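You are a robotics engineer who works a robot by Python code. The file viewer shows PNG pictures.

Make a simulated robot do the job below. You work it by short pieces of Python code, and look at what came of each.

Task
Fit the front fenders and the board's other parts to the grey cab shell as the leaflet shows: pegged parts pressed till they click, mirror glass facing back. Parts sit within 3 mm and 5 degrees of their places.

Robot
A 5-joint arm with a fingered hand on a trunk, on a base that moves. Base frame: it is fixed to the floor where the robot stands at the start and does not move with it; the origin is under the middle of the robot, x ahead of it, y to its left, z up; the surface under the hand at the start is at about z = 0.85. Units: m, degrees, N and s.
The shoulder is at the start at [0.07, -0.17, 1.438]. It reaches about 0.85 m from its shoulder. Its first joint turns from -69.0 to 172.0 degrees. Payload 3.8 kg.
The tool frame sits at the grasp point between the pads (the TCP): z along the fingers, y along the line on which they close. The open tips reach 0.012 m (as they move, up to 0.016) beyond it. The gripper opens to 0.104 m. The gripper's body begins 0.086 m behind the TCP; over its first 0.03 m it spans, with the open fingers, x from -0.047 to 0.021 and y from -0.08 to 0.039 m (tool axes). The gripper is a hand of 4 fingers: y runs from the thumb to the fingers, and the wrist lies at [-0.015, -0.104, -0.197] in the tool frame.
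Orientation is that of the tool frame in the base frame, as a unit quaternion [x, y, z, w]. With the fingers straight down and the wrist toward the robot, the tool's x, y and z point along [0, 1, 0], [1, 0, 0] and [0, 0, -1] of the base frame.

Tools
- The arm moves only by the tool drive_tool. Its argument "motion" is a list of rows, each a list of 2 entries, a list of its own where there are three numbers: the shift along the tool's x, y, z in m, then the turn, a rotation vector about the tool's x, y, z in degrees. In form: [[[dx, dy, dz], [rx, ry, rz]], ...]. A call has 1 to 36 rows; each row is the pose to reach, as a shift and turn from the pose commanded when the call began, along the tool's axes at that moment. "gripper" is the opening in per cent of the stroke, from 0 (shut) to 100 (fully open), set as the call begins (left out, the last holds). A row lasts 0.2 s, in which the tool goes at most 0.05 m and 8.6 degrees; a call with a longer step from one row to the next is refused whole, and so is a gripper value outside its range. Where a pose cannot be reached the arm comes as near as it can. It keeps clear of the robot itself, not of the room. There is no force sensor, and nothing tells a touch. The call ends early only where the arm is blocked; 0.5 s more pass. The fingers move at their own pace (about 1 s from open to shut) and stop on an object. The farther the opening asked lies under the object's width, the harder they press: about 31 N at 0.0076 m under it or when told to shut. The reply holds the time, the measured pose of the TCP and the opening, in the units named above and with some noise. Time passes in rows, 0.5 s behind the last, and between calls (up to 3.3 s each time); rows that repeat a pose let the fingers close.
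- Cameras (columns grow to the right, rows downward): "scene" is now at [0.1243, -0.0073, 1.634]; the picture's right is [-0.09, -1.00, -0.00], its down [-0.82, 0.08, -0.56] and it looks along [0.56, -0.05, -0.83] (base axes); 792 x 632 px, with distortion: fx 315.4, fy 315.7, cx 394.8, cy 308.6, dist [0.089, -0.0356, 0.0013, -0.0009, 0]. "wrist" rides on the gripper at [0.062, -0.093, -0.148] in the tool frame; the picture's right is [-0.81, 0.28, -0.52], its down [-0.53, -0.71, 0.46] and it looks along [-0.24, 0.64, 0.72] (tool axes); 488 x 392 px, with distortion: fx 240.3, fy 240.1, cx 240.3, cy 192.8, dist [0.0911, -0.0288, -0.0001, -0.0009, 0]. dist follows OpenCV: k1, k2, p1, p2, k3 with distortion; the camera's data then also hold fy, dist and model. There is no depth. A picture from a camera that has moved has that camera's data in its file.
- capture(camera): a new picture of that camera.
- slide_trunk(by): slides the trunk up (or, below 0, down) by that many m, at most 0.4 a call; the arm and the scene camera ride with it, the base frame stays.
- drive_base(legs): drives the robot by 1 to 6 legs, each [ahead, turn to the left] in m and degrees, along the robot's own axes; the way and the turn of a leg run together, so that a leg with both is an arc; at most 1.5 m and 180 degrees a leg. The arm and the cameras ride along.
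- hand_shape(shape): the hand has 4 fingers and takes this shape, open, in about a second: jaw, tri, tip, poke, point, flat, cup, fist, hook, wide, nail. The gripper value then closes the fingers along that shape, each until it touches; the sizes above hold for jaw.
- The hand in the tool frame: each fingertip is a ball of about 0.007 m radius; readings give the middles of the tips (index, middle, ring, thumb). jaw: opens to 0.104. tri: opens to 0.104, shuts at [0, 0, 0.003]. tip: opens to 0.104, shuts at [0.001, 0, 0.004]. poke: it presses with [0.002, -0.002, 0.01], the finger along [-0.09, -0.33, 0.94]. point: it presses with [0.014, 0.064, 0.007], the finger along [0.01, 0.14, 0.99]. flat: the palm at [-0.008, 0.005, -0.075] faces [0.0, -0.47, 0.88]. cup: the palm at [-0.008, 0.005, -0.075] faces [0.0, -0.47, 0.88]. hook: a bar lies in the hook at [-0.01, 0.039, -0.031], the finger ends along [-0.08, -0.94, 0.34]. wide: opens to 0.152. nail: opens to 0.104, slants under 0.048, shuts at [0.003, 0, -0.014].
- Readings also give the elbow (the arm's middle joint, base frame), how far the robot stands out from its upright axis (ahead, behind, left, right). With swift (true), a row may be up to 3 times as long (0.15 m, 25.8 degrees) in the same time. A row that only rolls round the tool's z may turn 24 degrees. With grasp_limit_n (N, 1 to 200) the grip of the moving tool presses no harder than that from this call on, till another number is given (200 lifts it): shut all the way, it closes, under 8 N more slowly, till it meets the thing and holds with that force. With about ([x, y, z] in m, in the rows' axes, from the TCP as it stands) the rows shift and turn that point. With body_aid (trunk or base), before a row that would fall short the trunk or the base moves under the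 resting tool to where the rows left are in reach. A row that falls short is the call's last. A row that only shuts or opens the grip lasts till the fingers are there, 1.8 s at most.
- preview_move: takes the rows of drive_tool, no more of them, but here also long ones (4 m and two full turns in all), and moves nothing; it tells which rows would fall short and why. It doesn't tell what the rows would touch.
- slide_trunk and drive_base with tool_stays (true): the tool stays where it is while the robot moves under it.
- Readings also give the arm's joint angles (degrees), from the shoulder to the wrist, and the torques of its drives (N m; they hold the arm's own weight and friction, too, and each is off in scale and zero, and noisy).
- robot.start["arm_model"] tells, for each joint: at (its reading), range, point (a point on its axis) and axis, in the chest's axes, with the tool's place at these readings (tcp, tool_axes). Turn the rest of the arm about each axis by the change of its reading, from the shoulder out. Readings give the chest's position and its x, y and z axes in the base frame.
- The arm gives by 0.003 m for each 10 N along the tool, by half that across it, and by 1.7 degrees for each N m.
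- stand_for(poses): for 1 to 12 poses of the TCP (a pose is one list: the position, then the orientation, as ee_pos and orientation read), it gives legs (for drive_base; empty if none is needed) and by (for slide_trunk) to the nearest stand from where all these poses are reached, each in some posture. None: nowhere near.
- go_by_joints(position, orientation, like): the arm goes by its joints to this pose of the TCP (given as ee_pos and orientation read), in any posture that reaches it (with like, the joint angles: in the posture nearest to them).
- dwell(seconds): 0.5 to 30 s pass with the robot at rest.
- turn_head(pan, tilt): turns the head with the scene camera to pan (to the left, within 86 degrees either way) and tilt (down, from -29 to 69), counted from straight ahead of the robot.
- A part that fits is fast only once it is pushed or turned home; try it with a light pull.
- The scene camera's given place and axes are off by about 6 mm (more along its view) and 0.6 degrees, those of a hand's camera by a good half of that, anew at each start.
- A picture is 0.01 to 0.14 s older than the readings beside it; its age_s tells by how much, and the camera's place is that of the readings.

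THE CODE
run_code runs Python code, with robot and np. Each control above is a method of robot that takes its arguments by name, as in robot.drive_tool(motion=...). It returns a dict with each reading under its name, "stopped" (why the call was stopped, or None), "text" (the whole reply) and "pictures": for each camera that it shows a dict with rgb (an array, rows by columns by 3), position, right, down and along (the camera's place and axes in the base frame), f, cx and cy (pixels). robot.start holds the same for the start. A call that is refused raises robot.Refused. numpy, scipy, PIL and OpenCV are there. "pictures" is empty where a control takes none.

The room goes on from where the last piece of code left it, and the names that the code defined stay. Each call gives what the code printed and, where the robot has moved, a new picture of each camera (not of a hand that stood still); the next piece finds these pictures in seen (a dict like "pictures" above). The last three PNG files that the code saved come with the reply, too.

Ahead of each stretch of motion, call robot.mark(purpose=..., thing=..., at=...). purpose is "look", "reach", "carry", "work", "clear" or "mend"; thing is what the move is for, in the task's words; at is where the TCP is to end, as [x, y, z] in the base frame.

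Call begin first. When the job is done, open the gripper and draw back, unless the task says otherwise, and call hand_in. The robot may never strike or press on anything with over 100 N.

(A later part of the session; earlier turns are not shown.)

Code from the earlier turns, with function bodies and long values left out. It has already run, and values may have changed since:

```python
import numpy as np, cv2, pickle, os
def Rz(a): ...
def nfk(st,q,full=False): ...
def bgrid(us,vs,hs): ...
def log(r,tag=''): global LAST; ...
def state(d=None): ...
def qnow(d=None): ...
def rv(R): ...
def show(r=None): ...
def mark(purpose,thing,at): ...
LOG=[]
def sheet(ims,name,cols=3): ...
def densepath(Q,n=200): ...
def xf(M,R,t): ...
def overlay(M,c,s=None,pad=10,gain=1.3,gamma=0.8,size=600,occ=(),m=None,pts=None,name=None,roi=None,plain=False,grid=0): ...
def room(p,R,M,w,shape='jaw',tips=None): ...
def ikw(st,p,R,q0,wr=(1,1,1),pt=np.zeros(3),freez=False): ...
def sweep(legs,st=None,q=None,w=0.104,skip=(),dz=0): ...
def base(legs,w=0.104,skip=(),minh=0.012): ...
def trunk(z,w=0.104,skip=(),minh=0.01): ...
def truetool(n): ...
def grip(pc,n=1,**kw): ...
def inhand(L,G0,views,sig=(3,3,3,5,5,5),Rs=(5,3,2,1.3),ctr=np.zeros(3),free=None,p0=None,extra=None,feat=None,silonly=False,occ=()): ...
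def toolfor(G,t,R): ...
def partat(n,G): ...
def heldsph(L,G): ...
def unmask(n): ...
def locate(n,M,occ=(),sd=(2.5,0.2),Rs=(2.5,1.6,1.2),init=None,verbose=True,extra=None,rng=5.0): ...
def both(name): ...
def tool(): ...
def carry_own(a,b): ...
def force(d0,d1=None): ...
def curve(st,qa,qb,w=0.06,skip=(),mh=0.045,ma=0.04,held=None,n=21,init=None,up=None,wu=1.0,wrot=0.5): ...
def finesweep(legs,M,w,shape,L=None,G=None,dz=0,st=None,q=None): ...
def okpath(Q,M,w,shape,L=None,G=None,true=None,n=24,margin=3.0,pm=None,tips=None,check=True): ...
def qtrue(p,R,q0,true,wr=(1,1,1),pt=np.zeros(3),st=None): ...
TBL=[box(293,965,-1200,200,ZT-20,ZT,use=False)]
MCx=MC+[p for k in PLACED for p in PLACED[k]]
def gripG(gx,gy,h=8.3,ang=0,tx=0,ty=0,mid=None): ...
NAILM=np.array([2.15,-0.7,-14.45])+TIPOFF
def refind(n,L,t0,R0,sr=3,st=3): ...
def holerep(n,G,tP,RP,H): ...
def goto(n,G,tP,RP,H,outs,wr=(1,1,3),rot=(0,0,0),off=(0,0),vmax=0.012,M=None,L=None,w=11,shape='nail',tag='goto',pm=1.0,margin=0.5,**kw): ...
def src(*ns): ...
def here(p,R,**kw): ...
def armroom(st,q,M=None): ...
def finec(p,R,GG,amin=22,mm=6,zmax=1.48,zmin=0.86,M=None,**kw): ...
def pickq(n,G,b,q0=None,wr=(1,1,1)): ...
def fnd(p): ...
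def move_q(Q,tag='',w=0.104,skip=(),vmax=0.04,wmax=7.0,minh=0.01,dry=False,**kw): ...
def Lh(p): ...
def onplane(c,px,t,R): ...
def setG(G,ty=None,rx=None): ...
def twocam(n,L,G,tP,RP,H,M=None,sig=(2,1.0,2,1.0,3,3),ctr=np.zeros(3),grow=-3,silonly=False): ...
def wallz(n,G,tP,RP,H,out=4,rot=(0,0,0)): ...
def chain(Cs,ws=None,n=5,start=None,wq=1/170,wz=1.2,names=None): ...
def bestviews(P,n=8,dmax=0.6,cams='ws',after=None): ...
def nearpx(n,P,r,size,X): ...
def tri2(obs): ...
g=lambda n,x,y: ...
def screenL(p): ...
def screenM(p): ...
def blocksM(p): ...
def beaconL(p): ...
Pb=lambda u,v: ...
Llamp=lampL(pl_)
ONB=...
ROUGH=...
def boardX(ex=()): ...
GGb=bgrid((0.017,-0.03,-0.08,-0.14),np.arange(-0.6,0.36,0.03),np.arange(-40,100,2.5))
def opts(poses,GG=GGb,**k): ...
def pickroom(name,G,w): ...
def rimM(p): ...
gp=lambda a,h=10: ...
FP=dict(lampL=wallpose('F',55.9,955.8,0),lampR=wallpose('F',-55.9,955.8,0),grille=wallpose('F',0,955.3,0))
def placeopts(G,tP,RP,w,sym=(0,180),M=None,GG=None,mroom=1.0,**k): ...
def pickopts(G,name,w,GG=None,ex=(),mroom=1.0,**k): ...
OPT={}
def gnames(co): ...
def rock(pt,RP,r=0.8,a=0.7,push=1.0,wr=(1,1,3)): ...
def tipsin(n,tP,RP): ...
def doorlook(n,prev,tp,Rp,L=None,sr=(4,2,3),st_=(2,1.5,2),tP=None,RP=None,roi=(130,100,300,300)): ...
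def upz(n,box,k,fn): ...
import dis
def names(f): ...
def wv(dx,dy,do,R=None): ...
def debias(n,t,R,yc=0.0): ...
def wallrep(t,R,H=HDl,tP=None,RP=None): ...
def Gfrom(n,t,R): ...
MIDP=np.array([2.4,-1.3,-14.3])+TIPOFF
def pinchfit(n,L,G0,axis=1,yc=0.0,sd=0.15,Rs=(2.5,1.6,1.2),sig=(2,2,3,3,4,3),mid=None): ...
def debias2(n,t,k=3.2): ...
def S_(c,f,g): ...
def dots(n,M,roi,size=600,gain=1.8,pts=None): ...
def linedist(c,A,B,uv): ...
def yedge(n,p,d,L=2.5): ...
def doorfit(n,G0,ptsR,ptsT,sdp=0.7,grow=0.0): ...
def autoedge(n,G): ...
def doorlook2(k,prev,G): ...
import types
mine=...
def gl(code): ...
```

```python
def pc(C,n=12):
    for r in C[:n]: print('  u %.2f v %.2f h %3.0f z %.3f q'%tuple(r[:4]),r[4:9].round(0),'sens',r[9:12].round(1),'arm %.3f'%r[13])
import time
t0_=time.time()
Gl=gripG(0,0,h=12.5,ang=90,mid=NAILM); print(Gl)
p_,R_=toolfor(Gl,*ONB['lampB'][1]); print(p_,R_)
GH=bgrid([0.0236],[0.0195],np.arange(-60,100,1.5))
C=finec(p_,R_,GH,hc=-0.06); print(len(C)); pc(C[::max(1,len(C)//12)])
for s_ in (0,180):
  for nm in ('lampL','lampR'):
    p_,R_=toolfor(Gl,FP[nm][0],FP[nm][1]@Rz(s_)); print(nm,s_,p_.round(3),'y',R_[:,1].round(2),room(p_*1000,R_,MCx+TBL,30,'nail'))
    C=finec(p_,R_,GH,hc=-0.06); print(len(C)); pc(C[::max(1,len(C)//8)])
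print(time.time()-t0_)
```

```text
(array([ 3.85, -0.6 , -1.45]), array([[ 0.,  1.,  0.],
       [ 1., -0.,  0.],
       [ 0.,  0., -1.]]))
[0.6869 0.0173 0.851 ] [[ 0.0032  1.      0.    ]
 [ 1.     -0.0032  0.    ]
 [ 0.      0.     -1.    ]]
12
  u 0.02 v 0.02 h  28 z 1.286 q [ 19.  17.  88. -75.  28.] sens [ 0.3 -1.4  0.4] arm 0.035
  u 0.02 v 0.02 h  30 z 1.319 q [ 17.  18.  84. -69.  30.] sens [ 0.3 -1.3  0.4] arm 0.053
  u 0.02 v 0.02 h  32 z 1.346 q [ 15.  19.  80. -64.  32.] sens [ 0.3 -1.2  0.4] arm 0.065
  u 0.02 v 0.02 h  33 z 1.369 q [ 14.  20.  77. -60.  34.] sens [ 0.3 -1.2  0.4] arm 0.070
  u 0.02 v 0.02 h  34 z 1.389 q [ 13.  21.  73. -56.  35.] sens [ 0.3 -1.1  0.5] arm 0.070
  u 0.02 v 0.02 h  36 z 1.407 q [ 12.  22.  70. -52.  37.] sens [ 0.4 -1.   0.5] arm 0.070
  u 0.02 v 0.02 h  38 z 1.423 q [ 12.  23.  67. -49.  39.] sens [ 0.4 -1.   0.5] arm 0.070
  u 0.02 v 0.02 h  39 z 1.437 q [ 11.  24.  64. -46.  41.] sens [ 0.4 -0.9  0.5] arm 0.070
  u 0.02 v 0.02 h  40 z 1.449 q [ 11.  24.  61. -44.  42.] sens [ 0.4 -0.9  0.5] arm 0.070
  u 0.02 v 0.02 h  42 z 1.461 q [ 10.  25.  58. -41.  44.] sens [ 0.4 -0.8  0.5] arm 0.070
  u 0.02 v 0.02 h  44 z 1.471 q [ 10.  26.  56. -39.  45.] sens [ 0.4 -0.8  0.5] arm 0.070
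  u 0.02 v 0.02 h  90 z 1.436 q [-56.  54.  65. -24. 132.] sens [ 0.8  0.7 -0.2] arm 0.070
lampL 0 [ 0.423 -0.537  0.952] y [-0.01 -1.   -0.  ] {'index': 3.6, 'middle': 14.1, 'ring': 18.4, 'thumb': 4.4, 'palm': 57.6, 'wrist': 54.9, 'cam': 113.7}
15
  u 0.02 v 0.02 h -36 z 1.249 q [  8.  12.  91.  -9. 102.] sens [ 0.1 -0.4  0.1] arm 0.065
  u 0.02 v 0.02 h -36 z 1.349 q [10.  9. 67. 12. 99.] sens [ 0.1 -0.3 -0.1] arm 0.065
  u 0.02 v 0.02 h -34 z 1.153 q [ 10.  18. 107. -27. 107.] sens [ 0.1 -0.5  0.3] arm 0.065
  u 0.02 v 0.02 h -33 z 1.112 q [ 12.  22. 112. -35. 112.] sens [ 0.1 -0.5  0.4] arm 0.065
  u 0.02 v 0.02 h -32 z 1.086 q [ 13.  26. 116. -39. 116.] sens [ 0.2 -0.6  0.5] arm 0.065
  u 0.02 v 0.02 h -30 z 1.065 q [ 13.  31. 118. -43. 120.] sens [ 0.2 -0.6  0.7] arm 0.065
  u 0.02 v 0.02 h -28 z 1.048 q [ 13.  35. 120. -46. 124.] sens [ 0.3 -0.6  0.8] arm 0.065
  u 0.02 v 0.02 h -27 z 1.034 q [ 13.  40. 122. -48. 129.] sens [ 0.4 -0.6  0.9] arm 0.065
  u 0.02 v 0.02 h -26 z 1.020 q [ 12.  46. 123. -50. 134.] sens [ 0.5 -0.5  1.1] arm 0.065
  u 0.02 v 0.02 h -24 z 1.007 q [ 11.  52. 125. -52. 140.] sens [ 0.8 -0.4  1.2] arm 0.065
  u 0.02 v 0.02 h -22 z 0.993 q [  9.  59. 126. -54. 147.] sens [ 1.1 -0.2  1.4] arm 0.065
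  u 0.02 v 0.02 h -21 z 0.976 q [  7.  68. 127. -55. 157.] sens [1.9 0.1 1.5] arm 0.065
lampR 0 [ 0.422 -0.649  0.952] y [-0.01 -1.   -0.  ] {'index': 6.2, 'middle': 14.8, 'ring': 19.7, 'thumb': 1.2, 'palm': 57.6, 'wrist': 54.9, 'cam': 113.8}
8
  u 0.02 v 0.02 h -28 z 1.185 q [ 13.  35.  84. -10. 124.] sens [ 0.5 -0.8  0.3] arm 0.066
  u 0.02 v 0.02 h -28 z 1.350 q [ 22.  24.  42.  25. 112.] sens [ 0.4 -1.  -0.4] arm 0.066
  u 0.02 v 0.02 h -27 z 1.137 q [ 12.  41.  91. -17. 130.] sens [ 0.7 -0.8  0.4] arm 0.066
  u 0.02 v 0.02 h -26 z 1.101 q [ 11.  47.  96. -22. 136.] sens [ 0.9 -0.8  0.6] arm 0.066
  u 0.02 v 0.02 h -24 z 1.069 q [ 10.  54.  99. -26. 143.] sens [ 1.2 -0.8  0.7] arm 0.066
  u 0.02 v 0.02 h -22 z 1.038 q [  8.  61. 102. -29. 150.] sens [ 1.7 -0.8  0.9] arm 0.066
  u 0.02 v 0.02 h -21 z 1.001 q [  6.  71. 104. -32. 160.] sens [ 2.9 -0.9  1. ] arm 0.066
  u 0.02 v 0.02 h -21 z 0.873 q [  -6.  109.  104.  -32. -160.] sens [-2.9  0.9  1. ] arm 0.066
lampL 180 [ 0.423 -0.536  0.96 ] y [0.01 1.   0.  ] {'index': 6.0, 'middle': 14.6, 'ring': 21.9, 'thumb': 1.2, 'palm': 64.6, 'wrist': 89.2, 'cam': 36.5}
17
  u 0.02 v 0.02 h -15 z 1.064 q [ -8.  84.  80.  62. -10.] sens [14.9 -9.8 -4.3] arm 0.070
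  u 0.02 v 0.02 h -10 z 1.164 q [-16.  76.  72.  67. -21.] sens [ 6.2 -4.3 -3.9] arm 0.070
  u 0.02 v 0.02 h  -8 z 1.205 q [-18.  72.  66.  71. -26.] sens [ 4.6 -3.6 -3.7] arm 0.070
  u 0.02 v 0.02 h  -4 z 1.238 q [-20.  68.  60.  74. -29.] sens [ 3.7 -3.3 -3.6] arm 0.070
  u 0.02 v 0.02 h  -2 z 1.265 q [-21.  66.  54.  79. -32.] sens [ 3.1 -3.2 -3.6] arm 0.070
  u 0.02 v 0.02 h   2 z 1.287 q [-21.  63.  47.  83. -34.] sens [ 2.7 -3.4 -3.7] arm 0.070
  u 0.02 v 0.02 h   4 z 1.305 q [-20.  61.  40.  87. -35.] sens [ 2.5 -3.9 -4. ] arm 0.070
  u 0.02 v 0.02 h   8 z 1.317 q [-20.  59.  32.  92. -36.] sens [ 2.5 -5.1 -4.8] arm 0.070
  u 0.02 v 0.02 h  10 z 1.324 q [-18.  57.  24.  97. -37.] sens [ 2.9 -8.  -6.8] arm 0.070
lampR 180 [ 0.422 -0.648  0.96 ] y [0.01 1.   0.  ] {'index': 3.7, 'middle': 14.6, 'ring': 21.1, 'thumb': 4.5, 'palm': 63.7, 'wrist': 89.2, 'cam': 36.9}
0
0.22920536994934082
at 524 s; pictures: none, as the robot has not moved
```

```python
print(GGb[:,0].min(),GGb[:,0].max(),np.unique(GGb[:,0]),np.unique(GGb[:,1]),len(GGb))
Us=[0.02]; Vs=np.round(np.arange(-0.42,0.10,0.04)+0.0195-0.02,4); GV=bgrid(Us,Vs,np.arange(-60,100,2.0))
def spots(C): return sorted(set(np.round(C[:,1],2).tolist()))
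t0_=time.time(); RES={}
for name,grips,places in (('lampB',[(90,0),(90,10),(90,-10),(180,0)],('lampL','lampR')),('lampA',[(-90,15),(-90,22),(-90,30),(90,-25),(90,-35),(90,-45)],('lampL','lampR')),('grille',[(180,0),(0,0)],('grille',))):
    for ang,ty in grips:
        G=gripG(0,0,h=12.5,ang=ang,ty=ty,mid=NAILM); w=38 if name!='grille' and abs(ang)==90 else 35
        p_,R_=toolfor(G,*ONB[name][1]); rm=room(p_*1000,R_,boardX((name,)),w,'nail')
        Cp=finec(p_,R_,GV,hc=-0.06,zmax=1.47)
        print(name,ang,ty,'room',min(rm.values()),'pick',spots(Cp))
        if not len(Cp): continue
        for pl in places:
            for s_ in (0,180):
                p2,R2_=toolfor(G,FP[pl][0],FP[pl][1]@Rz(s_)); rm2=room(p2*1000,R2_,MCx+TBL,w-8,'nail')
                Cq=finec(p2,R2_,GV,hc=-0.06,zmax=1.47); RES[name,ang,ty,pl,s_]=(G,Cp,Cq)
                if len(Cq): print('     ',pl,s_,'room',min(rm2.values()),spots(Cq))
print(time.time()-t0_)
```

```text
-0.14 0.017 [-0.14  -0.08  -0.03   0.017] [-0.6  -0.57 -0.54 -0.51 -0.48 -0.45 -0.42 -0.39 -0.36 -0.33 -0.3  -0.27 -0.24 -0.21 -0.18 -0.15 -0.12 -0.09 -0.06 -0.03  0.    0.03  0.06  0.09  0.12  0.15
  0.18  0.21  0.24  0.27  0.3   0.33] 7168
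lampB 90 0 room 3.9 pick [-0.42, -0.38, -0.34, -0.3, -0.26, -0.22, -0.18, -0.14, -0.1, -0.06, -0.02, 0.02, 0.06]
      lampL 0 room 3.6 [-0.06, -0.02, 0.02, 0.06]
      lampL 180 room 1.2 [-0.42, -0.38, -0.34, -0.3, -0.26, -0.22, -0.18, -0.14, -0.1, -0.06, -0.02, 0.02, 0.06]
      lampR 0 room 1.2 [-0.18, -0.14, -0.1, -0.06, -0.02, 0.02, 0.06]
      lampR 180 room 3.7 [-0.42, -0.38, -0.34, -0.3, -0.26, -0.22, -0.18, -0.14, -0.1, -0.06, -0.02, 0.02]
lampB 90 10 room 3.9 pick [-0.42, -0.38, -0.34, -0.3, -0.26, -0.22, -0.18, -0.14, -0.1, -0.06, -0.02, 0.02, 0.06]
      lampL 0 room 3.7 [-0.06, -0.02, 0.02, 0.06]
      lampL 180 room 1.1 [-0.42, -0.38, -0.34, -0.3, -0.26, -0.22, -0.18, -0.14, -0.1, -0.06, -0.02, 0.02, 0.06]
      lampR 0 room 1.2 [-0.18, -0.14, -0.1, -0.06, -0.02, 0.02, 0.06]
      lampR 180 room 3.8 [-0.42, -0.38, -0.34, -0.3, -0.26, -0.22, -0.18, -0.14, -0.1, -0.06, -0.02, 0.02]
lampB 90 -10 room 4.0 pick [-0.42, -0.38, -0.34, -0.3, -0.26, -0.22, -0.18, -0.14, -0.1, -0.06, -0.02, 0.02, 0.06]
      lampL 0 room 3.6 [-0.06, -0.02, 0.02, 0.06]
      lampL 180 room 1.2 [-0.42, -0.38, -0.34, -0.3, -0.26, -0.22, -0.18, -0.14, -0.1, -0.06, -0.02, 0.02, 0.06]
      lampR 0 room 1.3 [-0.18, -0.14, -0.1, -0.06, -0.02, 0.02, 0.06]
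      lampR 180 room 3.6 [-0.42, -0.38, -0.34, -0.3, -0.26, -0.22, -0.18, -0.14, -0.1, -0.06, -0.02, 0.02]
lampB 180 0 room 1.3 pick [-0.42, -0.38, -0.34, -0.3, -0.26, -0.22, -0.18, -0.14, -0.1, -0.06, -0.02, 0.02, 0.06]
      lampL 180 room 4.0 [-0.26, -0.22, -0.18, -0.14, -0.1, -0.06, -0.02, 0.02, 0.06]
      lampR 0 room 2.8 [-0.42, -0.38, -0.34, -0.3, -0.26, -0.22, -0.18, -0.14, -0.1, -0.06, -0.02, 0.02, 0.06]
      lampR 180 room 4.0 [-0.34, -0.3, -0.26, -0.22, -0.18, -0.14, -0.1, -0.06, -0.02, 0.02, 0.06]
lampA -90 15 room 3.9 pick [-0.22, -0.18, -0.1, -0.06, -0.02, 0.02, 0.06]
      lampL 0 room 1.1 [-0.42, -0.38, -0.34, -0.3, -0.26, -0.22, -0.18, -0.14, -0.1, -0.06, -0.02, 0.02, 0.06]
      lampL 180 room 3.6 [-0.06, -0.02, 0.02, 0.06]
      lampR 0 room 3.8 [-0.42, -0.38, -0.34, -0.3, -0.26, -0.22, -0.18, -0.14, -0.1, -0.06, -0.02, 0.02]
      lampR 180 room 1.1 [-0.18, -0.14, -0.1, -0.06, -0.02, 0.02, 0.06]
lampA -90 22 room 3.9 pick [-0.26, -0.22, -0.18, -0.14, -0.1, -0.06, -0.02, 0.02, 0.06]
      lampL 0 room 1.0 [-0.42, -0.38, -0.34, -0.3, -0.26, -0.22, -0.18, -0.14, -0.1, -0.06, -0.02, 0.02, 0.06]
      lampR 0 room 3.8 [-0.42, -0.38, -0.34, -0.3, -0.26, -0.22, -0.18, -0.14, -0.1, -0.06, -0.02, 0.02]
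lampA -90 30 room 3.8 pick [-0.3, -0.26, -0.22, -0.18, -0.14, -0.1, -0.06, -0.02, 0.02, 0.06]
      lampL 0 room 0.9 [-0.42, -0.38, -0.34, -0.3, -0.26, -0.22, -0.18, -0.14, -0.1, -0.06, -0.02, 0.02, 0.06]
      lampR 0 room 3.7 [-0.42, -0.38, -0.34, -0.3, -0.26, -0.22, -0.18, -0.14, -0.1, -0.06, -0.02]
lampA 90 -25 room -3.1 pick [-0.42, -0.38, -0.34, -0.3, -0.26, -0.22, -0.18, -0.14, -0.1, -0.06, -0.02, 0.02, 0.06]
      lampL 0 room 3.4 [-0.06, -0.02, 0.02, 0.06]
      lampL 180 room -24.3 [-0.42, -0.38, -0.34, -0.3, -0.26, -0.22, -0.18, -0.14, -0.1, -0.06, -0.02, 0.02, 0.06]
      lampR 0 room 1.2 [-0.18, -0.14, -0.1, -0.06, -0.02, 0.02, 0.06]
      lampR 180 room -24.3 [-0.42, -0.38, -0.34, -0.3, -0.26, -0.22, -0.18, -0.14, -0.1, -0.06, -0.02]
lampA 90 -35 room 2.0 pick [-0.42, -0.38, -0.34, -0.3, -0.26, -0.22, -0.18, -0.14, -0.1, -0.06, -0.02, 0.02, 0.06]
      lampL 0 room 3.3 [-0.06, -0.02, 0.02, 0.06]
      lampR 0 room 1.2 [-0.22, -0.18, -0.14, -0.1, -0.06, -0.02, 0.02, 0.06]
lampA 90 -45 room 4.1 pick [-0.42, -0.38, -0.34, -0.3, -0.26, -0.22, -0.18, -0.14, -0.1, -0.06, -0.02, 0.02, 0.06]
      lampL 0 room 2.9 [-0.1, -0.06, -0.02, 0.02, 0.06]
      lampR 0 room 1.1 [-0.22, -0.18, -0.14, -0.1, -0.06, -0.02, 0.02, 0.06]
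grille 180 0 room 3.9 pick [-0.42, -0.38, -0.34, -0.3, -0.26, -0.22, -0.18, -0.14, -0.1, -0.06, -0.02, 0.02, 0.06]
      grille 0 room 4.0 [-0.34, -0.3, -0.26, -0.22, -0.18, -0.14, -0.1, -0.06, -0.02, 0.02, 0.06]
      grille 180 room 4.0 [-0.3, -0.26, -0.22, -0.18, -0.14, -0.1, -0.06, -0.02, 0.02, 0.06]
grille 0 0 room -1.8 pick []
6.564173221588135
at 524 s; pictures: none, as the robot has not moved
```

```python
def at02(C,v=0.02,n=4):
    C=C[np.abs(C[:,1]-v)<0.005]
    if len(C): pc(C[np.unique(np.linspace(0,len(C)-1,n).astype(int))])
for key in [('lampA',-90,15),('lampA',-90,22),('lampA',90,-35),('lampA',90,-45),('grille',180,0)]:
    ks=[k for k in RES if k[:3]==key]; print(key,'PICK'); at02(RES[ks[0]][1])
    for k in ks:
        if len(RES[k][2]) and not (k[2]<0 and k[4]==180): print(' place',k[3:]); at02(RES[k][2])
```

```text
('lampA', -90, 15) PICK
  u 0.02 v 0.02 h  56 z 1.186 q [ 39.  55.  36. -94. 118.] sens [-5.6 -1.4  0.7] arm 0.055
  u 0.02 v 0.02 h  58 z 1.223 q [ 39.  55.  27. -87. 120.] sens [-8.2 -1.4  1.8] arm 0.061
  u 0.02 v 0.02 h  60 z 1.240 q [ 40.  56.  20. -81. 120.] sens [-16.1  -1.3   4. ] arm 0.061
 place ('lampL', 0)
  u 0.02 v 0.02 h  -4 z 1.249 q [-27.  76.  65.  66. -19.] sens [ 6.1 -5.1 -5.6] arm 0.070
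  u 0.02 v 0.02 h   4 z 1.313 q [-29.  68.  51.  75. -25.] sens [ 3.3 -4.  -4.5] arm 0.070
  u 0.02 v 0.02 h  10 z 1.344 q [-29.  62.  38.  83. -28.] sens [ 2.7 -4.8 -4.8] arm 0.070
  u 0.02 v 0.02 h -14 z 0.905 q [  0. 105.  77.  65.  19.] sens [-6.5  3.9 -1.7] arm 0.070
 place ('lampL', 180)
  u 0.02 v 0.02 h -38 z 1.093 q [ 15.  10. 104. -17. 109.] sens [ 0.1 -0.2  0.1] arm 0.023
  u 0.02 v 0.02 h -34 z 0.972 q [ 24.  20. 117. -40. 118.] sens [-0.1 -0.5  0.5] arm 0.023
  u 0.02 v 0.02 h -28 z 0.917 q [ 27.  36. 122. -50. 132.] sens [-0.  -0.5  0.9] arm 0.023
  u 0.02 v 0.02 h -20 z 0.867 q [ 21.  65. 126. -56. 159.] sens [1.  0.  1.8] arm 0.023
 place ('lampR', 0)
  u 0.02 v 0.02 h   0 z 0.975 q [-10.  97.  28.  99.   9.] sens [-17.5  45.3  -2.6] arm 0.070
  u 0.02 v 0.02 h   0 z 1.034 q [-13.  92.  29.  97.   3.] sens [-44.   79.8   8. ] arm 0.070
  u 0.02 v 0.02 h   2 z 0.946 q [ -9.  99.  21. 104.  11.] sens [-18.   52.2  -6.4] arm 0.070
 place ('lampR', 180)
  u 0.02 v 0.02 h -34 z 1.135 q [ 22.  24.  79.   0. 122.] sens [ 0.4 -0.6  0.2] arm 0.024
  u 0.02 v 0.02 h -32 z 1.062 q [ 23.  31.  89. -12. 128.] sens [ 0.4 -0.7  0.4] arm 0.024
  u 0.02 v 0.02 h -26 z 0.959 q [ 23.  49. 100. -26. 144.] sens [ 0.8 -0.7  0.9] arm 0.024
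  u 0.02 v 0.02 h -20 z 0.879 q [ 19.  72. 104. -33. 166.] sens [ 2.5 -0.7  1.7] arm 0.024
('lampA', -90, 22) PICK
  u 0.02 v 0.02 h  54 z 1.195 q [ 33.  53.  46. -94. 125.] sens [-3.7 -1.6  0.6] arm 0.040
  u 0.02 v 0.02 h  56 z 1.240 q [ 32.  52.  37. -86. 128.] sens [-4.5 -1.4  1.3] arm 0.052
  u 0.02 v 0.02 h  58 z 1.265 q [ 32.  52.  29. -80. 129.] sens [-6.2 -1.4  2.1] arm 0.052
 place ('lampL', 0)
  u 0.02 v 0.02 h   0 z 1.287 q [-32.  76.  61.  67. -17.] sens [ 5.5 -5.2 -6. ] arm 0.070
  u 0.02 v 0.02 h   6 z 1.328 q [-33.  69.  50.  73. -21.] sens [ 3.5 -4.5 -4.9] arm 0.070
  u 0.02 v 0.02 h  12 z 1.356 q [-33.  64.  38.  80. -24.] sens [ 2.8 -5.1 -5. ] arm 0.070
  u 0.02 v 0.02 h -12 z 0.867 q [  0. 112.  71.  72.  28.] sens [-4.3  2.7 -1.8] arm 0.070
 place ('lampR', 0)
  u 0.02 v 0.02 h   2 z 0.992 q [-16.  98.  22. 103.  11.] sens [-19.9  56.1  -3.4] arm 0.070
  u 0.02 v 0.02 h   2 z 1.053 q [-19.  93.  25.  99.   5.] sens [-39.4 133.7   7.1] arm 0.070
('lampA', 90, -35) PICK
  u 0.02 v 0.02 h  62 z 1.241 q [-39.  78.  41.  35.  41.] sens [12.  -1.1 -6.7] arm 0.050
  u 0.02 v 0.02 h  68 z 1.262 q [-37.  71.  28.  42.  38.] sens [13.  -2.9 -6.5] arm 0.050
  u 0.02 v 0.02 h  40 z 1.042 q [-40. 114.  62.  30.  63.] sens [-4.6 -0.6  1.7] arm 0.050
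  u 0.02 v 0.02 h  86 z 1.173 q [ 146.  115.   24.  -79. -137.] sens [13.4 -8.4 -2.8] arm 0.050
 place ('lampL', 0)
  u 0.02 v 0.02 h -58 z 1.315 q [ 22. -17.  77. -39.  50.] sens [-0.8 -0.6 -0.3] arm 0.070
  u 0.02 v 0.02 h -40 z 1.332 q [ 14.   4.  89. -40.  72.] sens [-0.6 -0.8  0.1] arm 0.070
  u 0.02 v 0.02 h -22 z 1.277 q [  0.  35. 107. -51. 107.] sens [-0.1 -0.9  0.7] arm 0.070
  u 0.02 v 0.02 h -16 z 1.170 q [ -41.  114.  121.  -57. -163.] sens [ 0.  -0.   1.7] arm 0.070
 place ('lampR', 0)
  u 0.02 v 0.02 h -16 z 1.445 q [ 10.  35.  51.  -6. 106.] sens [ 0.2 -1.   0.1] arm 0.070
  u 0.02 v 0.02 h -10 z 1.267 q [-20.  71.  91. -32. 152.] sens [ 2.  -0.8 -0.1] arm 0.070
  u 0.02 v 0.02 h -26 z 1.099 q [ -43.  133.   99.  -30. -149.] sens [-0.2  0.5  1.1] arm 0.070
  u 0.02 v 0.02 h -20 z 1.137 q [ -41.  118.  100.  -34. -161.] sens [-0.6  0.5  1.6] arm 0.070
('lampA', 90, -45) PICK
  u 0.02 v 0.02 h  56 z 1.241 q [-32.  76.  53.  20.  28.] sens [ 7.4  0.8 -4.3] arm 0.032
  u 0.02 v 0.02 h  62 z 1.285 q [-28.  68.  40.  28.  23.] sens [ 6.2 -0.4 -3.5] arm 0.032
  u 0.02 v 0.02 h  38 z 1.030 q [-35. 113.  72.  17.  54.] sens [-4.  -1.   1.8] arm 0.032
  u 0.02 v 0.02 h  88 z 1.189 q [ 158.  117.   36.  -80. -150.] sens [ 5.1 -4.7 -1.8] arm 0.032
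 place ('lampL', 0)
  u 0.02 v 0.02 h -36 z 1.168 q [ 27.  11. 110. -83.  70.] sens [-1.3 -1.3  0.2] arm 0.070
  u 0.02 v 0.02 h -26 z 1.307 q [  8.  24. 102. -59.  89.] sens [-0.7 -1.1  0.5] arm 0.070
  u 0.02 v 0.02 h -16 z 1.326 q [ -5.  41. 104. -55. 111.] sens [-0.1 -1.   0.8] arm 0.070
  u 0.02 v 0.02 h -10 z 1.262 q [ -55.  112.  114.  -57. -162.] sens [0.6 0.1 1.3] arm 0.070
 place ('lampR', 0)
  u 0.02 v 0.02 h -60 z 0.909 q [ 80. -11.  58. -83.  57.] sens [-0.6 -0.9  0.2] arm 0.070
  u 0.02 v 0.02 h -56 z 1.191 q [ 46.  -7.  68. -59.  53.] sens [-0.9 -0.8 -0.1] arm 0.070
  u 0.02 v 0.02 h -22 z 1.209 q [ -57.  132.   94.  -32. -150.] sens [0.2 0.5 1. ] arm 0.070
  u 0.02 v 0.02 h  54 z 1.165 q [153. 126.  75. -81.  -2.] sens [-1.5 -1.8 -0.4] arm 0.067
('grille', 180, 0) PICK
  u 0.02 v 0.02 h -10 z 1.349 q [ 46. -12.  30. -40. -14.] sens [ 0.4 -0.9 -0.3] arm 0.070
  u 0.02 v 0.02 h  62 z 1.362 q [-57.  75.  79. -18. 118.] sens [ 2.   1.3 -2.6] arm 0.070
  u 0.02 v 0.02 h  70 z 1.420 q [-48.  59.  63. -10. 107.] sens [ 1.4  0.6 -0.9] arm 0.070
  u 0.02 v 0.02 h  96 z 1.447 q [158. 140.  22. -42. -80.] sens [ 1.9 -1.9 -2.5] arm 0.070
 place ('grille', 0)
  u 0.02 v 0.02 h -24 z 0.901 q [27. 57. 87. 25. 69.] sens [ 2.9 -1.4  0.8] arm 0.022
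  u 0.02 v 0.02 h -24 z 1.106 q [18. 42. 66. 52. 53.] sens [ 1.8 -1.1 -0.5] arm 0.022
  u 0.02 v 0.02 h -20 z 1.199 q [19. 39. 45. 70. 48.] sens [ 1.7 -1.6 -1.2] arm 0.022
  u 0.02 v 0.02 h -16 z 1.240 q [22. 39. 27. 83. 46.] sens [ 2.3 -3.3 -2.8] arm 0.022
 place ('grille', 180)
  u 0.02 v 0.02 h  -2 z 1.346 q [ -37.   72.   76.   15. -109.] sens [ 3.9 -2.  -3.8] arm 0.070
  u 0.02 v 0.02 h   6 z 1.415 q [ -34.   60.   60.   24. -116.] sens [ 2.1 -1.7 -2.5] arm 0.070
  u 0.02 v 0.02 h  14 z 1.464 q [ -28.   51.   38.   37. -121.] sens [ 1.6 -2.5 -2.8] arm 0.070
  u 0.02 v 0.02 h -18 z 1.167 q [-35. 105.  96.   8. -86.] sens [-6.2  2.   4.1] arm 0.070
at 524 s; pictures: none, as the robot has not moved
```

```python
def stz(p,R,h,st=None,pick=None):
    """stands at the present spot with heading h"""
    st=state() if st is None else st
    return finec(p,R,np.array([[st[0],st[1],h]]),hc=-0.06)
Gl=gripG(0,0,h=12.3,ang=90,mid=NAILM)
pG,RG=toolfor(Gl,*ONB['lampB'][1]); C=stz(pG,RG,32.0); pc(C)
stP=C[0,:4]; qG=C[0,4:9]; qpre=ikw(stP,pG+[0,0,0.045],RG,qG); print(qpre)
st=state(); p0,R0=nfk(st,qnow()); q1=ikw(st,p0+wv(0,3,28)/1000,R0,qnow())
Q=[q1]+curve(st,q1,qpre,w=0.04,mh=0.04)
def smoothQ(Q,k=3,n=60):
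    from scipy.ndimage import gaussian_filter1d as gf
    A=densepath([qnow()]+list(Q),n); B=gf(np.r_[2*A[0]-A[:0:-1],A,2*A[-1]-A[-2::-1]],k,axis=0)[n-1:2*n-1]; return list(B[1:])
Q=smoothQ(Q,2)
okpath(Q,MCx+boardX(),38,'nail')
P=np.array([nfk(st,q)[0] for q in Q]); print((P[::6]*1000).round(0))
move_q(Q,'to lamp B',w=0.04,skip=('cab',),dry=True)
print(sweep([[0,32-st[2]]],q=qpre,w=0.04,dz=stP[3]-st[3]))
```

```text
u 0.02 v 0.02 h  32 z 1.354 q [ 15.  20.  79. -62.  32.] sens [ 0.3 -1.2  0.4] arm 0.068
[ 15.4709  20.8367  87.1483 -71.1133  32.6134]
room {'index': (1.9, 0.0), 'middle': (12.7, 0.0), 'ring': (16.2, 0.0), 'thumb': (2.8, 0.0)} qm 24.1
[[ 461. -506. 1009.]
 [ 479. -462. 1012.]
 [ 505. -423. 1013.]
 [ 530. -381. 1010.]
 [ 554. -336. 1005.]
 [ 578. -291. 1002.]
 [ 601. -246. 1003.]
 [ 624. -204. 1007.]
 [ 645. -162. 1012.]
 [ 665. -119. 1018.]]
[20] rows {'hand': 0.039, 'at': 0.16, 'arm': 0.07, 'self': 0.102, 'qm': 24.1} every row is in reach
{'hand': -0.046, 'arm': 0.09, 'umax': 0.024, 'end': array([ 0.0236,  0.0195, 32.    ,  1.3542])}
at 524 s; pictures: scene, wrist
```

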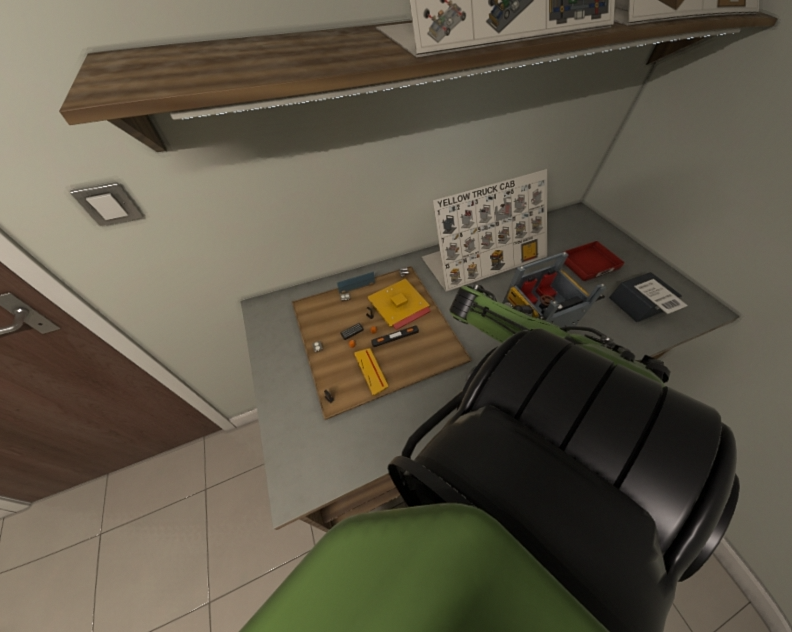

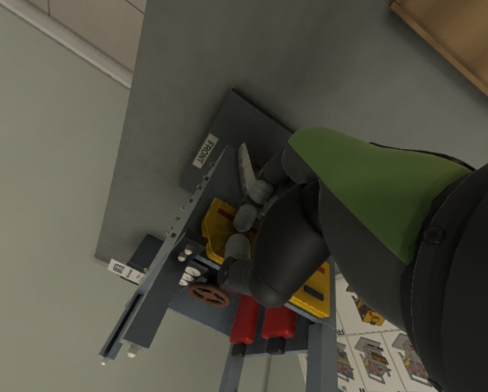

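```python
assert finesweep([[0,32-st[2]]],boardX(),38,'nail',q=qpre,dz=stP[3]-st[3])>15
mark('reach','headlamp',pG)
r=move_q(Q,'to lamp B',w=0.04,skip=('cab',),gripper=36.5,grasp_limit_n=200); assert not r['stopped']
r=base([[0,(32-state()[2])/0.98]],w=0.04,skip=('parts',))
C=stz(pG,RG,state()[2]); pc(C); stP=C[0,:4]
r=trunk(stP[3],w=0.04,skip=('parts',))
w_,s_=both('207'); show()
print((tool()[0]-pG)*1000)
locate('w207',boardX())
overlay(boardX(),'w207',size=1000,gain=1.4,roi=(0,0,488,392),name='/workdir/a.png')
```

```text
fine sweep {'hand': 39.8}
[20] rows {'hand': 0.039, 'at': 0.16, 'arm': 0.07, 'self': 0.102, 'qm': 24.1} every row is in reach
t 528.2 stop None | st [ 0.0234  0.0196 22.6017  1.4821] q [ 15.5  20.9  87.1 -71.3  32.6] 
  tcp [ 0.6775 -0.0939  1.023 ] y [ 0.9841 -0.1773  0.01  ] z [ 0.0062 -0.0219 -0.9997] w 0.0381 nail
{'hand': 0.163, 'arm': 0.216, 'umax': 0.023, 'end': array([ 0.0234,  0.0196, 32.1918,  1.4821])}
base None [ 0.0235  0.0179 32.3164  1.4825]
  u 0.02 v 0.02 h  32 z 1.355 q [ 15.  20.  79. -62.  33.] sens [ 0.3 -1.2  0.4] arm 0.068
trunk None [ 0.0227  0.0189 32.2716  1.3558]
t 531.6 stop None | st [ 0.0227  0.0189 32.2716  1.3558] q [ 15.5  20.9  87.  -71.2  32.5] 
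  tcp [0.6874 0.0192 0.8963] y [ 0.9999 -0.0089  0.0087] z [ 0.0085 -0.0185 -0.9998] w 0.0381 nail
[-0.9056  1.4164 45.964 ]
w207 n 377 mad 0.22 true-cam [ 0.3 -0.1 -0.8] [ 0.37 -0.05  0.05] true-ee [-1.  -0.6 -0.3] true-fk [ 0.3 -0.1 -0.8]
at 532 s; pictures: scene, wrist, a.png
```

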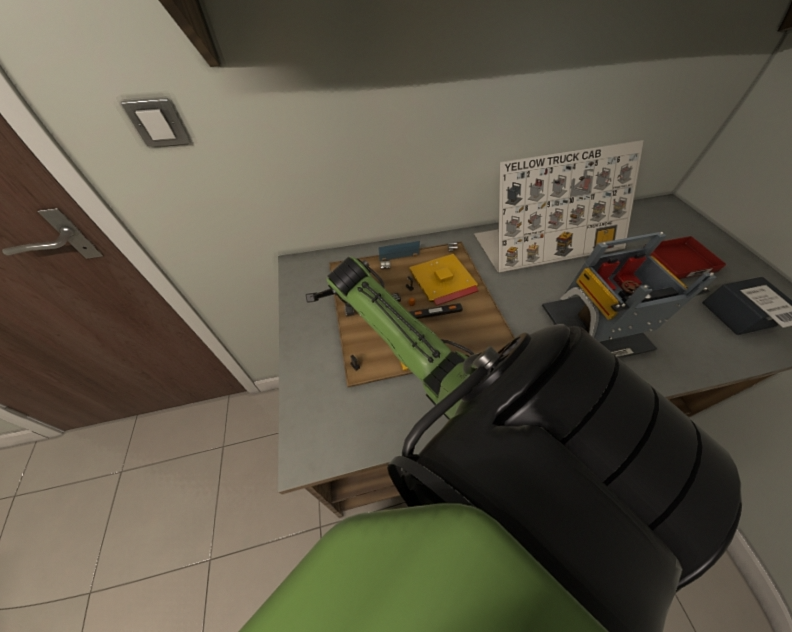

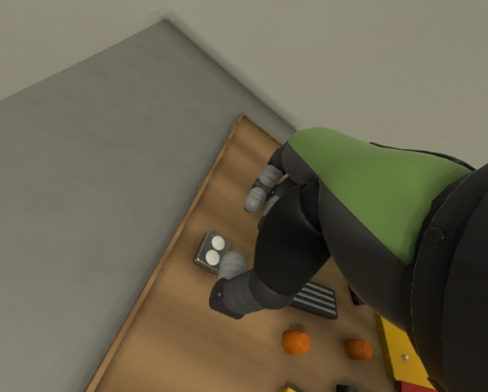

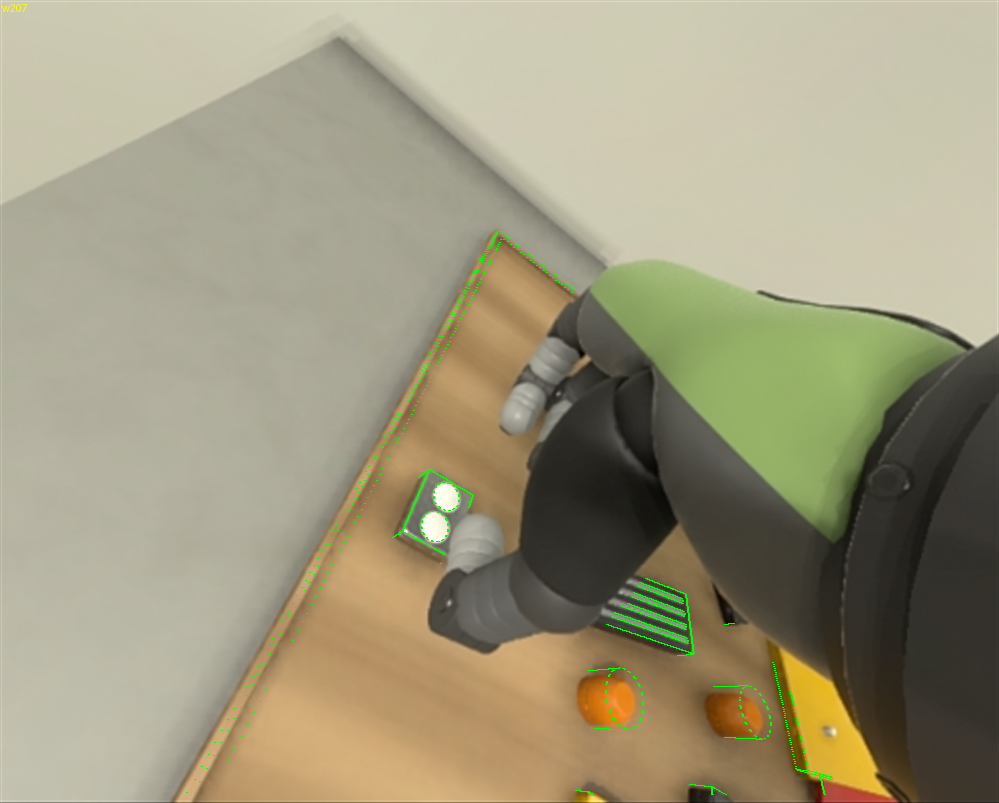

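```python
bL=refind('w207',Llamp,*ONB['lampB'][1]); print(bL)
o=pickq('w207',Gl,bL); print(o)
overlay(xf(Llamp,bL[1],bL[0]),'w207',size=700,gain=1.4,name='/workdir/a.png')
```

```text
u=686.29(0.08) v=21.27(0.09) yaw=-0.39(0.51)
   w207:n121/0.30
tips in part frame [[26.4, 1.6, 56.7], [-5.5, -9.6, 90.3], [-26.0, 1.0, 57.6]]
(array([686.2949,  21.2719, 852.5   ]), array([[ 1.    ,  0.0069,  0.    ],
       [-0.0069,  1.    ,  0.    ],
       [ 0.    ,  0.    ,  1.    ]]))
z 1.3436 [ 15.1  20.1  81.1 -65.   32.8] left [-0. -0. -0.] room (304.7, 479.1)
(np.float64(1.3436012680657143), array([ 15.1033,  20.0651,  81.1152, -65.0313,  32.7883]))
at 532 s; pictures: a.png
```

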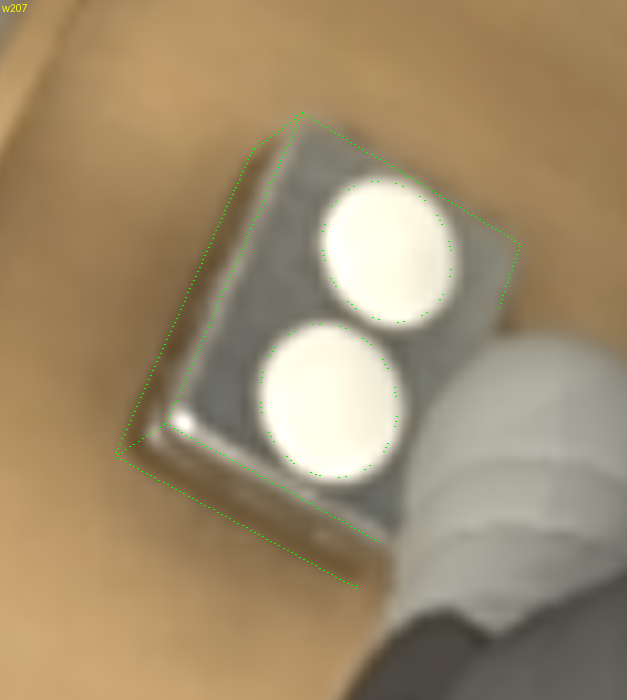

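```python
def descend(n,G,b,M,w,wr=(1,1,1),vmax=0.02,margin=0.5,above=12,shape='nail',pt=None,**kw):
    pt=NAILM/1000 if pt is None else pt
    tr=truetool(n); p,R=toolfor(G,*b); q1=qtrue(p+[0,0,above/1000],R,qnow(),tr,wr=wr,pt=pt); q2=qtrue(p,R,q1,tr,wr=wr,pt=pt); print('left',qtrue.err.round(2))
    Q=[q1,q2]; okpath(Q,M,w,shape,true=tr,margin=margin)
    r=move_q(Q,'down',w=w/1000,skip=('cab','table','parts'),vmax=vmax,**kw); assert not r['stopped']; return r
descend('w207',Gl,bL,boardX(('lampB',)),38)
d_free=LAST
r=grip(0,1,grasp_limit_n=5); r=grip(0,1,grasp_limit_n=15); print(force(d_free))
w_,s_=both('208')
locate('w208',boardX(('lampB',)),init=carry_own('w207','w208'),rng=2)
bL2=refind('w208',Llamp,*bL)
sheet([overlay(xf(Llamp,bL2[1],bL2[0]),'w208',size=700,gain=1.4,pad=25),overlay(boardX(('lampB',)),'w208',size=700,gain=1.4,roi=(0,0,488,392))],'/workdir/a.png',2)
```

```text
left [ 0.18  0.25 -0.18]
room {'index': (5.3, 1.0), 'middle': (16.7, 1.0), 'ring': (20.6, 1.0), 'thumb': (3.8, 1.0)} qm 42.7
[4] rows {'hand': 0.227, 'at': 0.87, 'arm': 0.069, 'self': 0.096, 'qm': 42.7} every row is in reach
t 532.9 stop None | st [ 0.023   0.0188 32.2716  1.3557] q [ 15.2  19.7  78.7 -62.7  32.6] 
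  tcp [0.6885 0.0175 0.85  ] y [ 1.     -0.0034 -0.0048] z [-0.0048 -0.0035 -1.    ] w 0.0381 nail
grip None 0.0245 [[0.0034, 0.0187, -0.0128], [-0.0097, -0.0028, -0.0525], [-0.0251, -0.0065, -0.0599], [0.0025, -0.0216, -0.0149]]
grip None 0.0234 [[0.0017, 0.019, -0.0135], [-0.0094, -0.0011, -0.0576], [-0.0255, -0.0048, -0.0663], [0.0025, -0.0216, -0.0149]]
[ 0.7  1.2 -3.5]
w208 n 91 mad 0.24 true-cam [-0.1 -0.8 -2.6] [-0.01  0.02 -0.01] true-ee [-1.  -0.4 -0.2] true-fk [-0.1 -0.8 -2.6]
u=687.37(0.11) v=20.92(0.08) yaw=-1.60(0.54)
   w208:n101/0.42
tips in part frame [[19.3, 0.1, 10.7], [-0.3, -11.3, 54.9], [-21.3, -0.0, 12.3]]
at 535 s; pictures: scene, wrist, a.png
```

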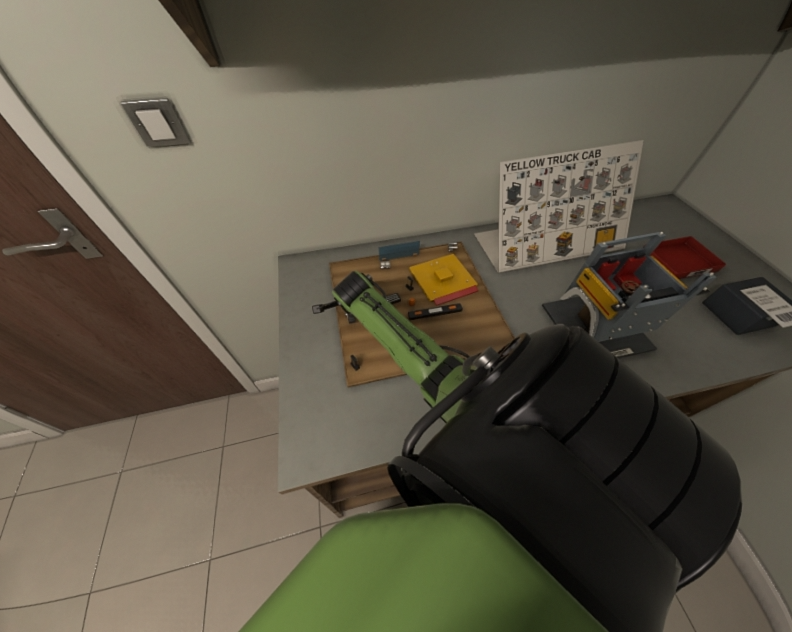

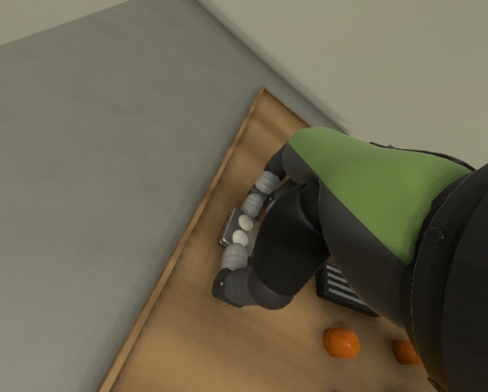

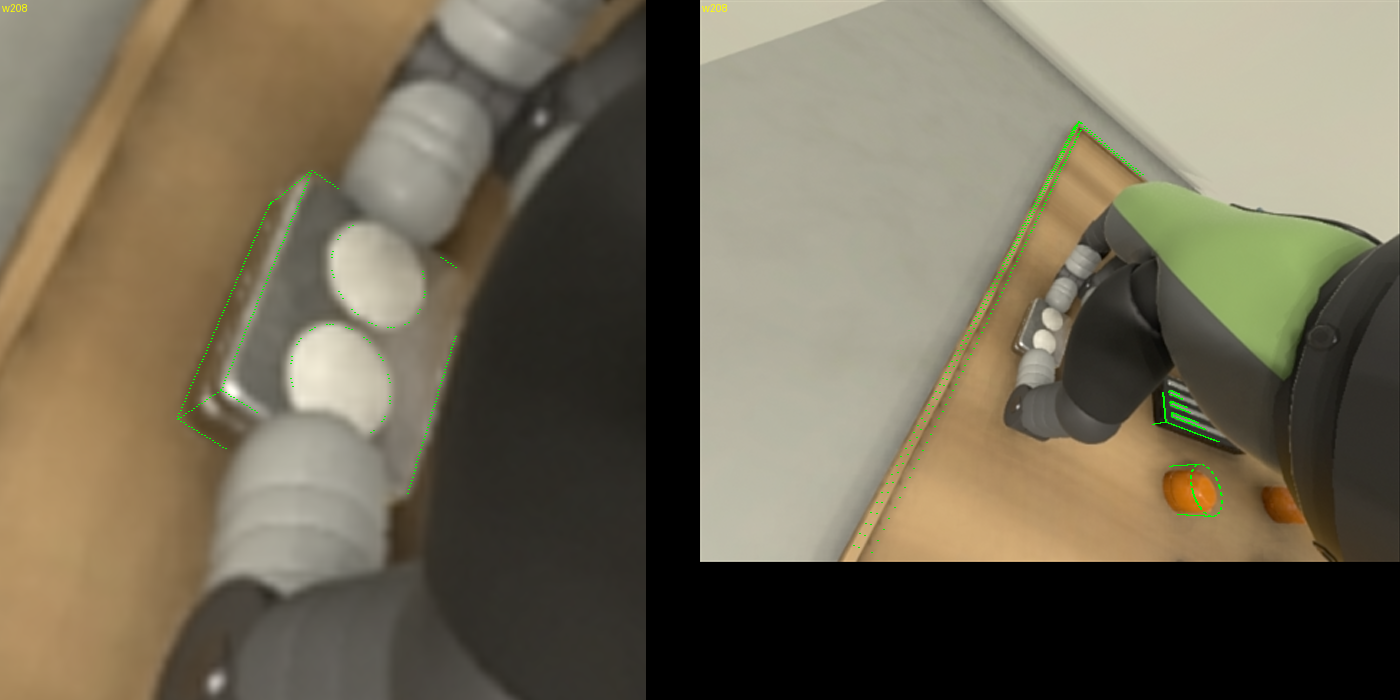

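```python
G0=Gfrom('w208',*bL2); print(G0[0].round(1),rv(G0[1]@Gl[1].T).round(1))
def dG(G,Gn): return G[0].round(1),rv(G[1]@Gn[1].T).round(1)
_dG=dG
unmask('w208')
ctr=np.array([3.5,-1.3,-8.])
Gh=inhand(Llamp,G0,['w208'],sig=(2,0.7,2,3,10,4),Rs=(2.5,1.6,1.2),ctr=ctr,extra=lambda G:np.array([((G[1].T@(MIDP-G[0]))[0])/0.4])); print(Gh[0].round(1),rv(Gh[1]@Gl[1].T).round(1))
t_,R_=partat('w208',Gh); overlay(xf(Llamp,R_,t_),'w208',size=700,gain=1.6,pad=15,name='/workdir/a.png')
src('dG')
pT_,RT_=toolfor(Gl,*FP['lampL'])
for h in (-35,-36,-36.5,-37):
    s_=state().copy(); s_[2]=h; q=ikw(s_,pT_,RT_,np.array([10,9,67,12,99.])); print(h,q.round(1),rv(RT_.T@nfk(s_,q)[1]).round(2))
```

```text
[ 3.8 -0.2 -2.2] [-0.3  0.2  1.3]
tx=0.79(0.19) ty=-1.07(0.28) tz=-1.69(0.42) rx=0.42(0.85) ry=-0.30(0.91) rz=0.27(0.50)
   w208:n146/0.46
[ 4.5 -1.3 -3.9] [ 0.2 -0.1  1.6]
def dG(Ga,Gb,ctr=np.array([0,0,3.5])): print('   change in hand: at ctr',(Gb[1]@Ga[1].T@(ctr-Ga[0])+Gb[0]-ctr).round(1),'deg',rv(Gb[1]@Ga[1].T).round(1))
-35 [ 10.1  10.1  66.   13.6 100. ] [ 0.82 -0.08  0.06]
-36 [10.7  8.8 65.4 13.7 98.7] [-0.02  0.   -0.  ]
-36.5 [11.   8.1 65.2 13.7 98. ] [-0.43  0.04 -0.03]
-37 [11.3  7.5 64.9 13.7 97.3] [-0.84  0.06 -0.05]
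at 535 s; pictures: a.png
```

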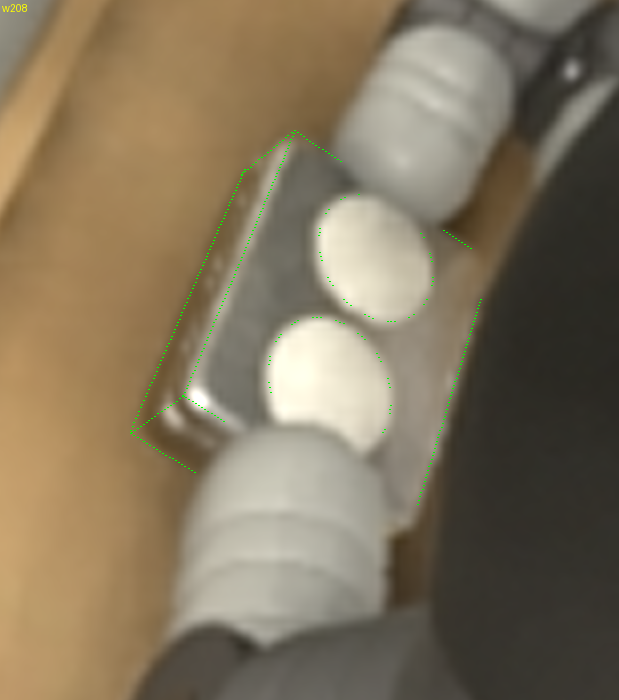

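```python
def dG(Ga,Gb,ctr=np.array([0,0,3.5])): print('   change in hand: at ctr',(Gb[1]@Ga[1].T@(ctr-Ga[0])+Gb[0]-ctr).round(1),'deg',rv(Gb[1]@Ga[1].T).round(1))
GL=((G0[0]+Gh[0])/2,G0[1])
nF=FP['lampL'][1][:,2]
pT_,RT_=toolfor(GL,*FP['lampL']); stT=state().copy(); stT[2]=-36
qT=ikw(stT,pT_,RT_,np.array([10,9,67,12,99.])); qfar=ikw(stT,pT_+nF*0.075,RT_,qT); print(qT,qfar,rv(RT_.T@nfk(stT,qfar)[1]))
st=state(); p0,R0=nfk(st,qnow()); q1=ikw(st,p0+[0,0,0.025],R0,qnow())
Q=smoothQ([q1]+curve(st,q1,qfar,w=0.025,mh=0.05,skip=('cab',),held=heldsph(Llamp,GL)),1.5)
P=np.array([nfk(st,q)[0] for q in Q]); print((P[::6]*1000).round(0))
okpath(Q,boardX(('lampB',))+MCx,24,'nail',Llamp,GL,true=truetool('w208'),pm=-2,margin=2)
legs=[[0,-36-st[2]]]
print(sweep(legs,q=qfar,w=0.025,skip=('cab','parts')),finesweep(legs,MCx+boardX(('lampB',)),24,'nail',Llamp,GL,q=qfar))
move_q(Q,'lamp up',w=0.025,skip=('parts','table'),dry=True)
```

```text
[11.1808  8.7126 64.3886 15.0092 97.3684] [  0.6181  16.251   75.134   14.6591 105.0695] [ 1.3119 -0.1735  0.1467]
[[ 688.   18.  863.]
 [ 704.   58.  945.]
 [ 711.   96. 1013.]
 [ 710.  111. 1026.]
 [ 704.  116. 1008.]
 [ 690.  122.  990.]
 [ 674.  133.  986.]
 [ 663.  144.  992.]
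 [ 660.  143.  988.]
 [ 661.  130.  968.]]
room {'index': (4.7, 0.0), 'middle': (16.2, 0.0), 'ring': (20.2, 0.0), 'thumb': (3.3, 0.0), 'wrist': (19.2, 1.0), 'part': (0.8, 0.0)} qm 38.3
fine sweep {'hand': -5.3, 'part': 13.1}
{'hand': 0.048, 'arm': -0.04, 'umax': 0.023, 'end': array([  0.0226,   0.0187, -36.    ,   1.3558])} -5.3
[17] rows {'hand': 0.219, 'at': 0.18, 'arm': -0.04, 'self': 0.059, 'qm': 38.3} every row is in reach
at 535 s; pictures: scene, wrist
```

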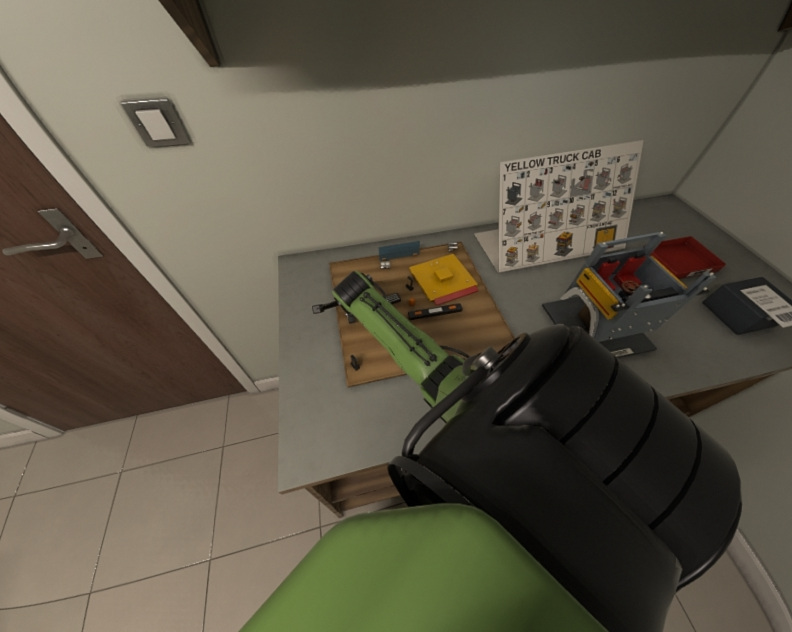

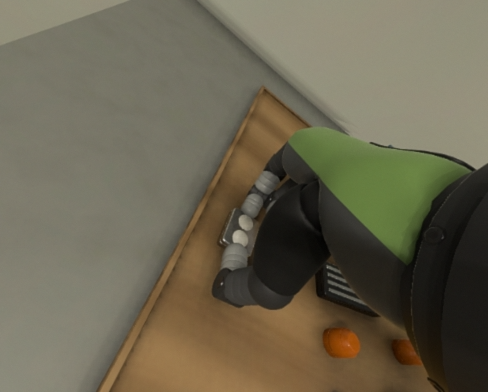

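```python
for back,upz_ in ((0.10,0.05),(0.12,0.05),(0.14,0.06)):
    qfar=ikw(stT,pT_+nF*back+[0,0,upz_],RT_,qT)
    print(back,qfar.round(0),rv(RT_.T@nfk(stT,qfar)[1]).round(1),sweep(legs,q=qfar,w=0.025,skip=('cab',)),finesweep(legs,MCx+boardX(('lampB',)),24,'nail',Llamp,GL,q=qfar))
```

```text
fine sweep {'hand': 2.2, 'part': 13.4}
0.1 [ -5.  23.  90.   5. 112.] [ 3.4 -0.8  0.6] {'hand': 0.019, 'arm': 0.013, 'umax': 0.023, 'end': array([  0.0226,   0.0187, -36.    ,   1.3558])} 2.2
fine sweep {'hand': 8.9, 'part': 17.2}
0.12 [ -8.  27.  91.   7. 115.] [ 4.8 -1.2  1. ] {'hand': 0.02, 'arm': 0.015, 'umax': 0.023, 'end': array([  0.0226,   0.0187, -36.    ,   1.3558])} 8.9
fine sweep {'hand': 2.1, 'part': 19.5}
0.14 [-11.  32.  94.   6. 120.] [ 7.  -1.9  1.7] {'hand': 0.033, 'arm': 0.029, 'umax': 0.023, 'end': array([  0.0226,   0.0187, -36.    ,   1.3558])} 2.1
at 535 s; pictures: none, as the robot has not moved
```

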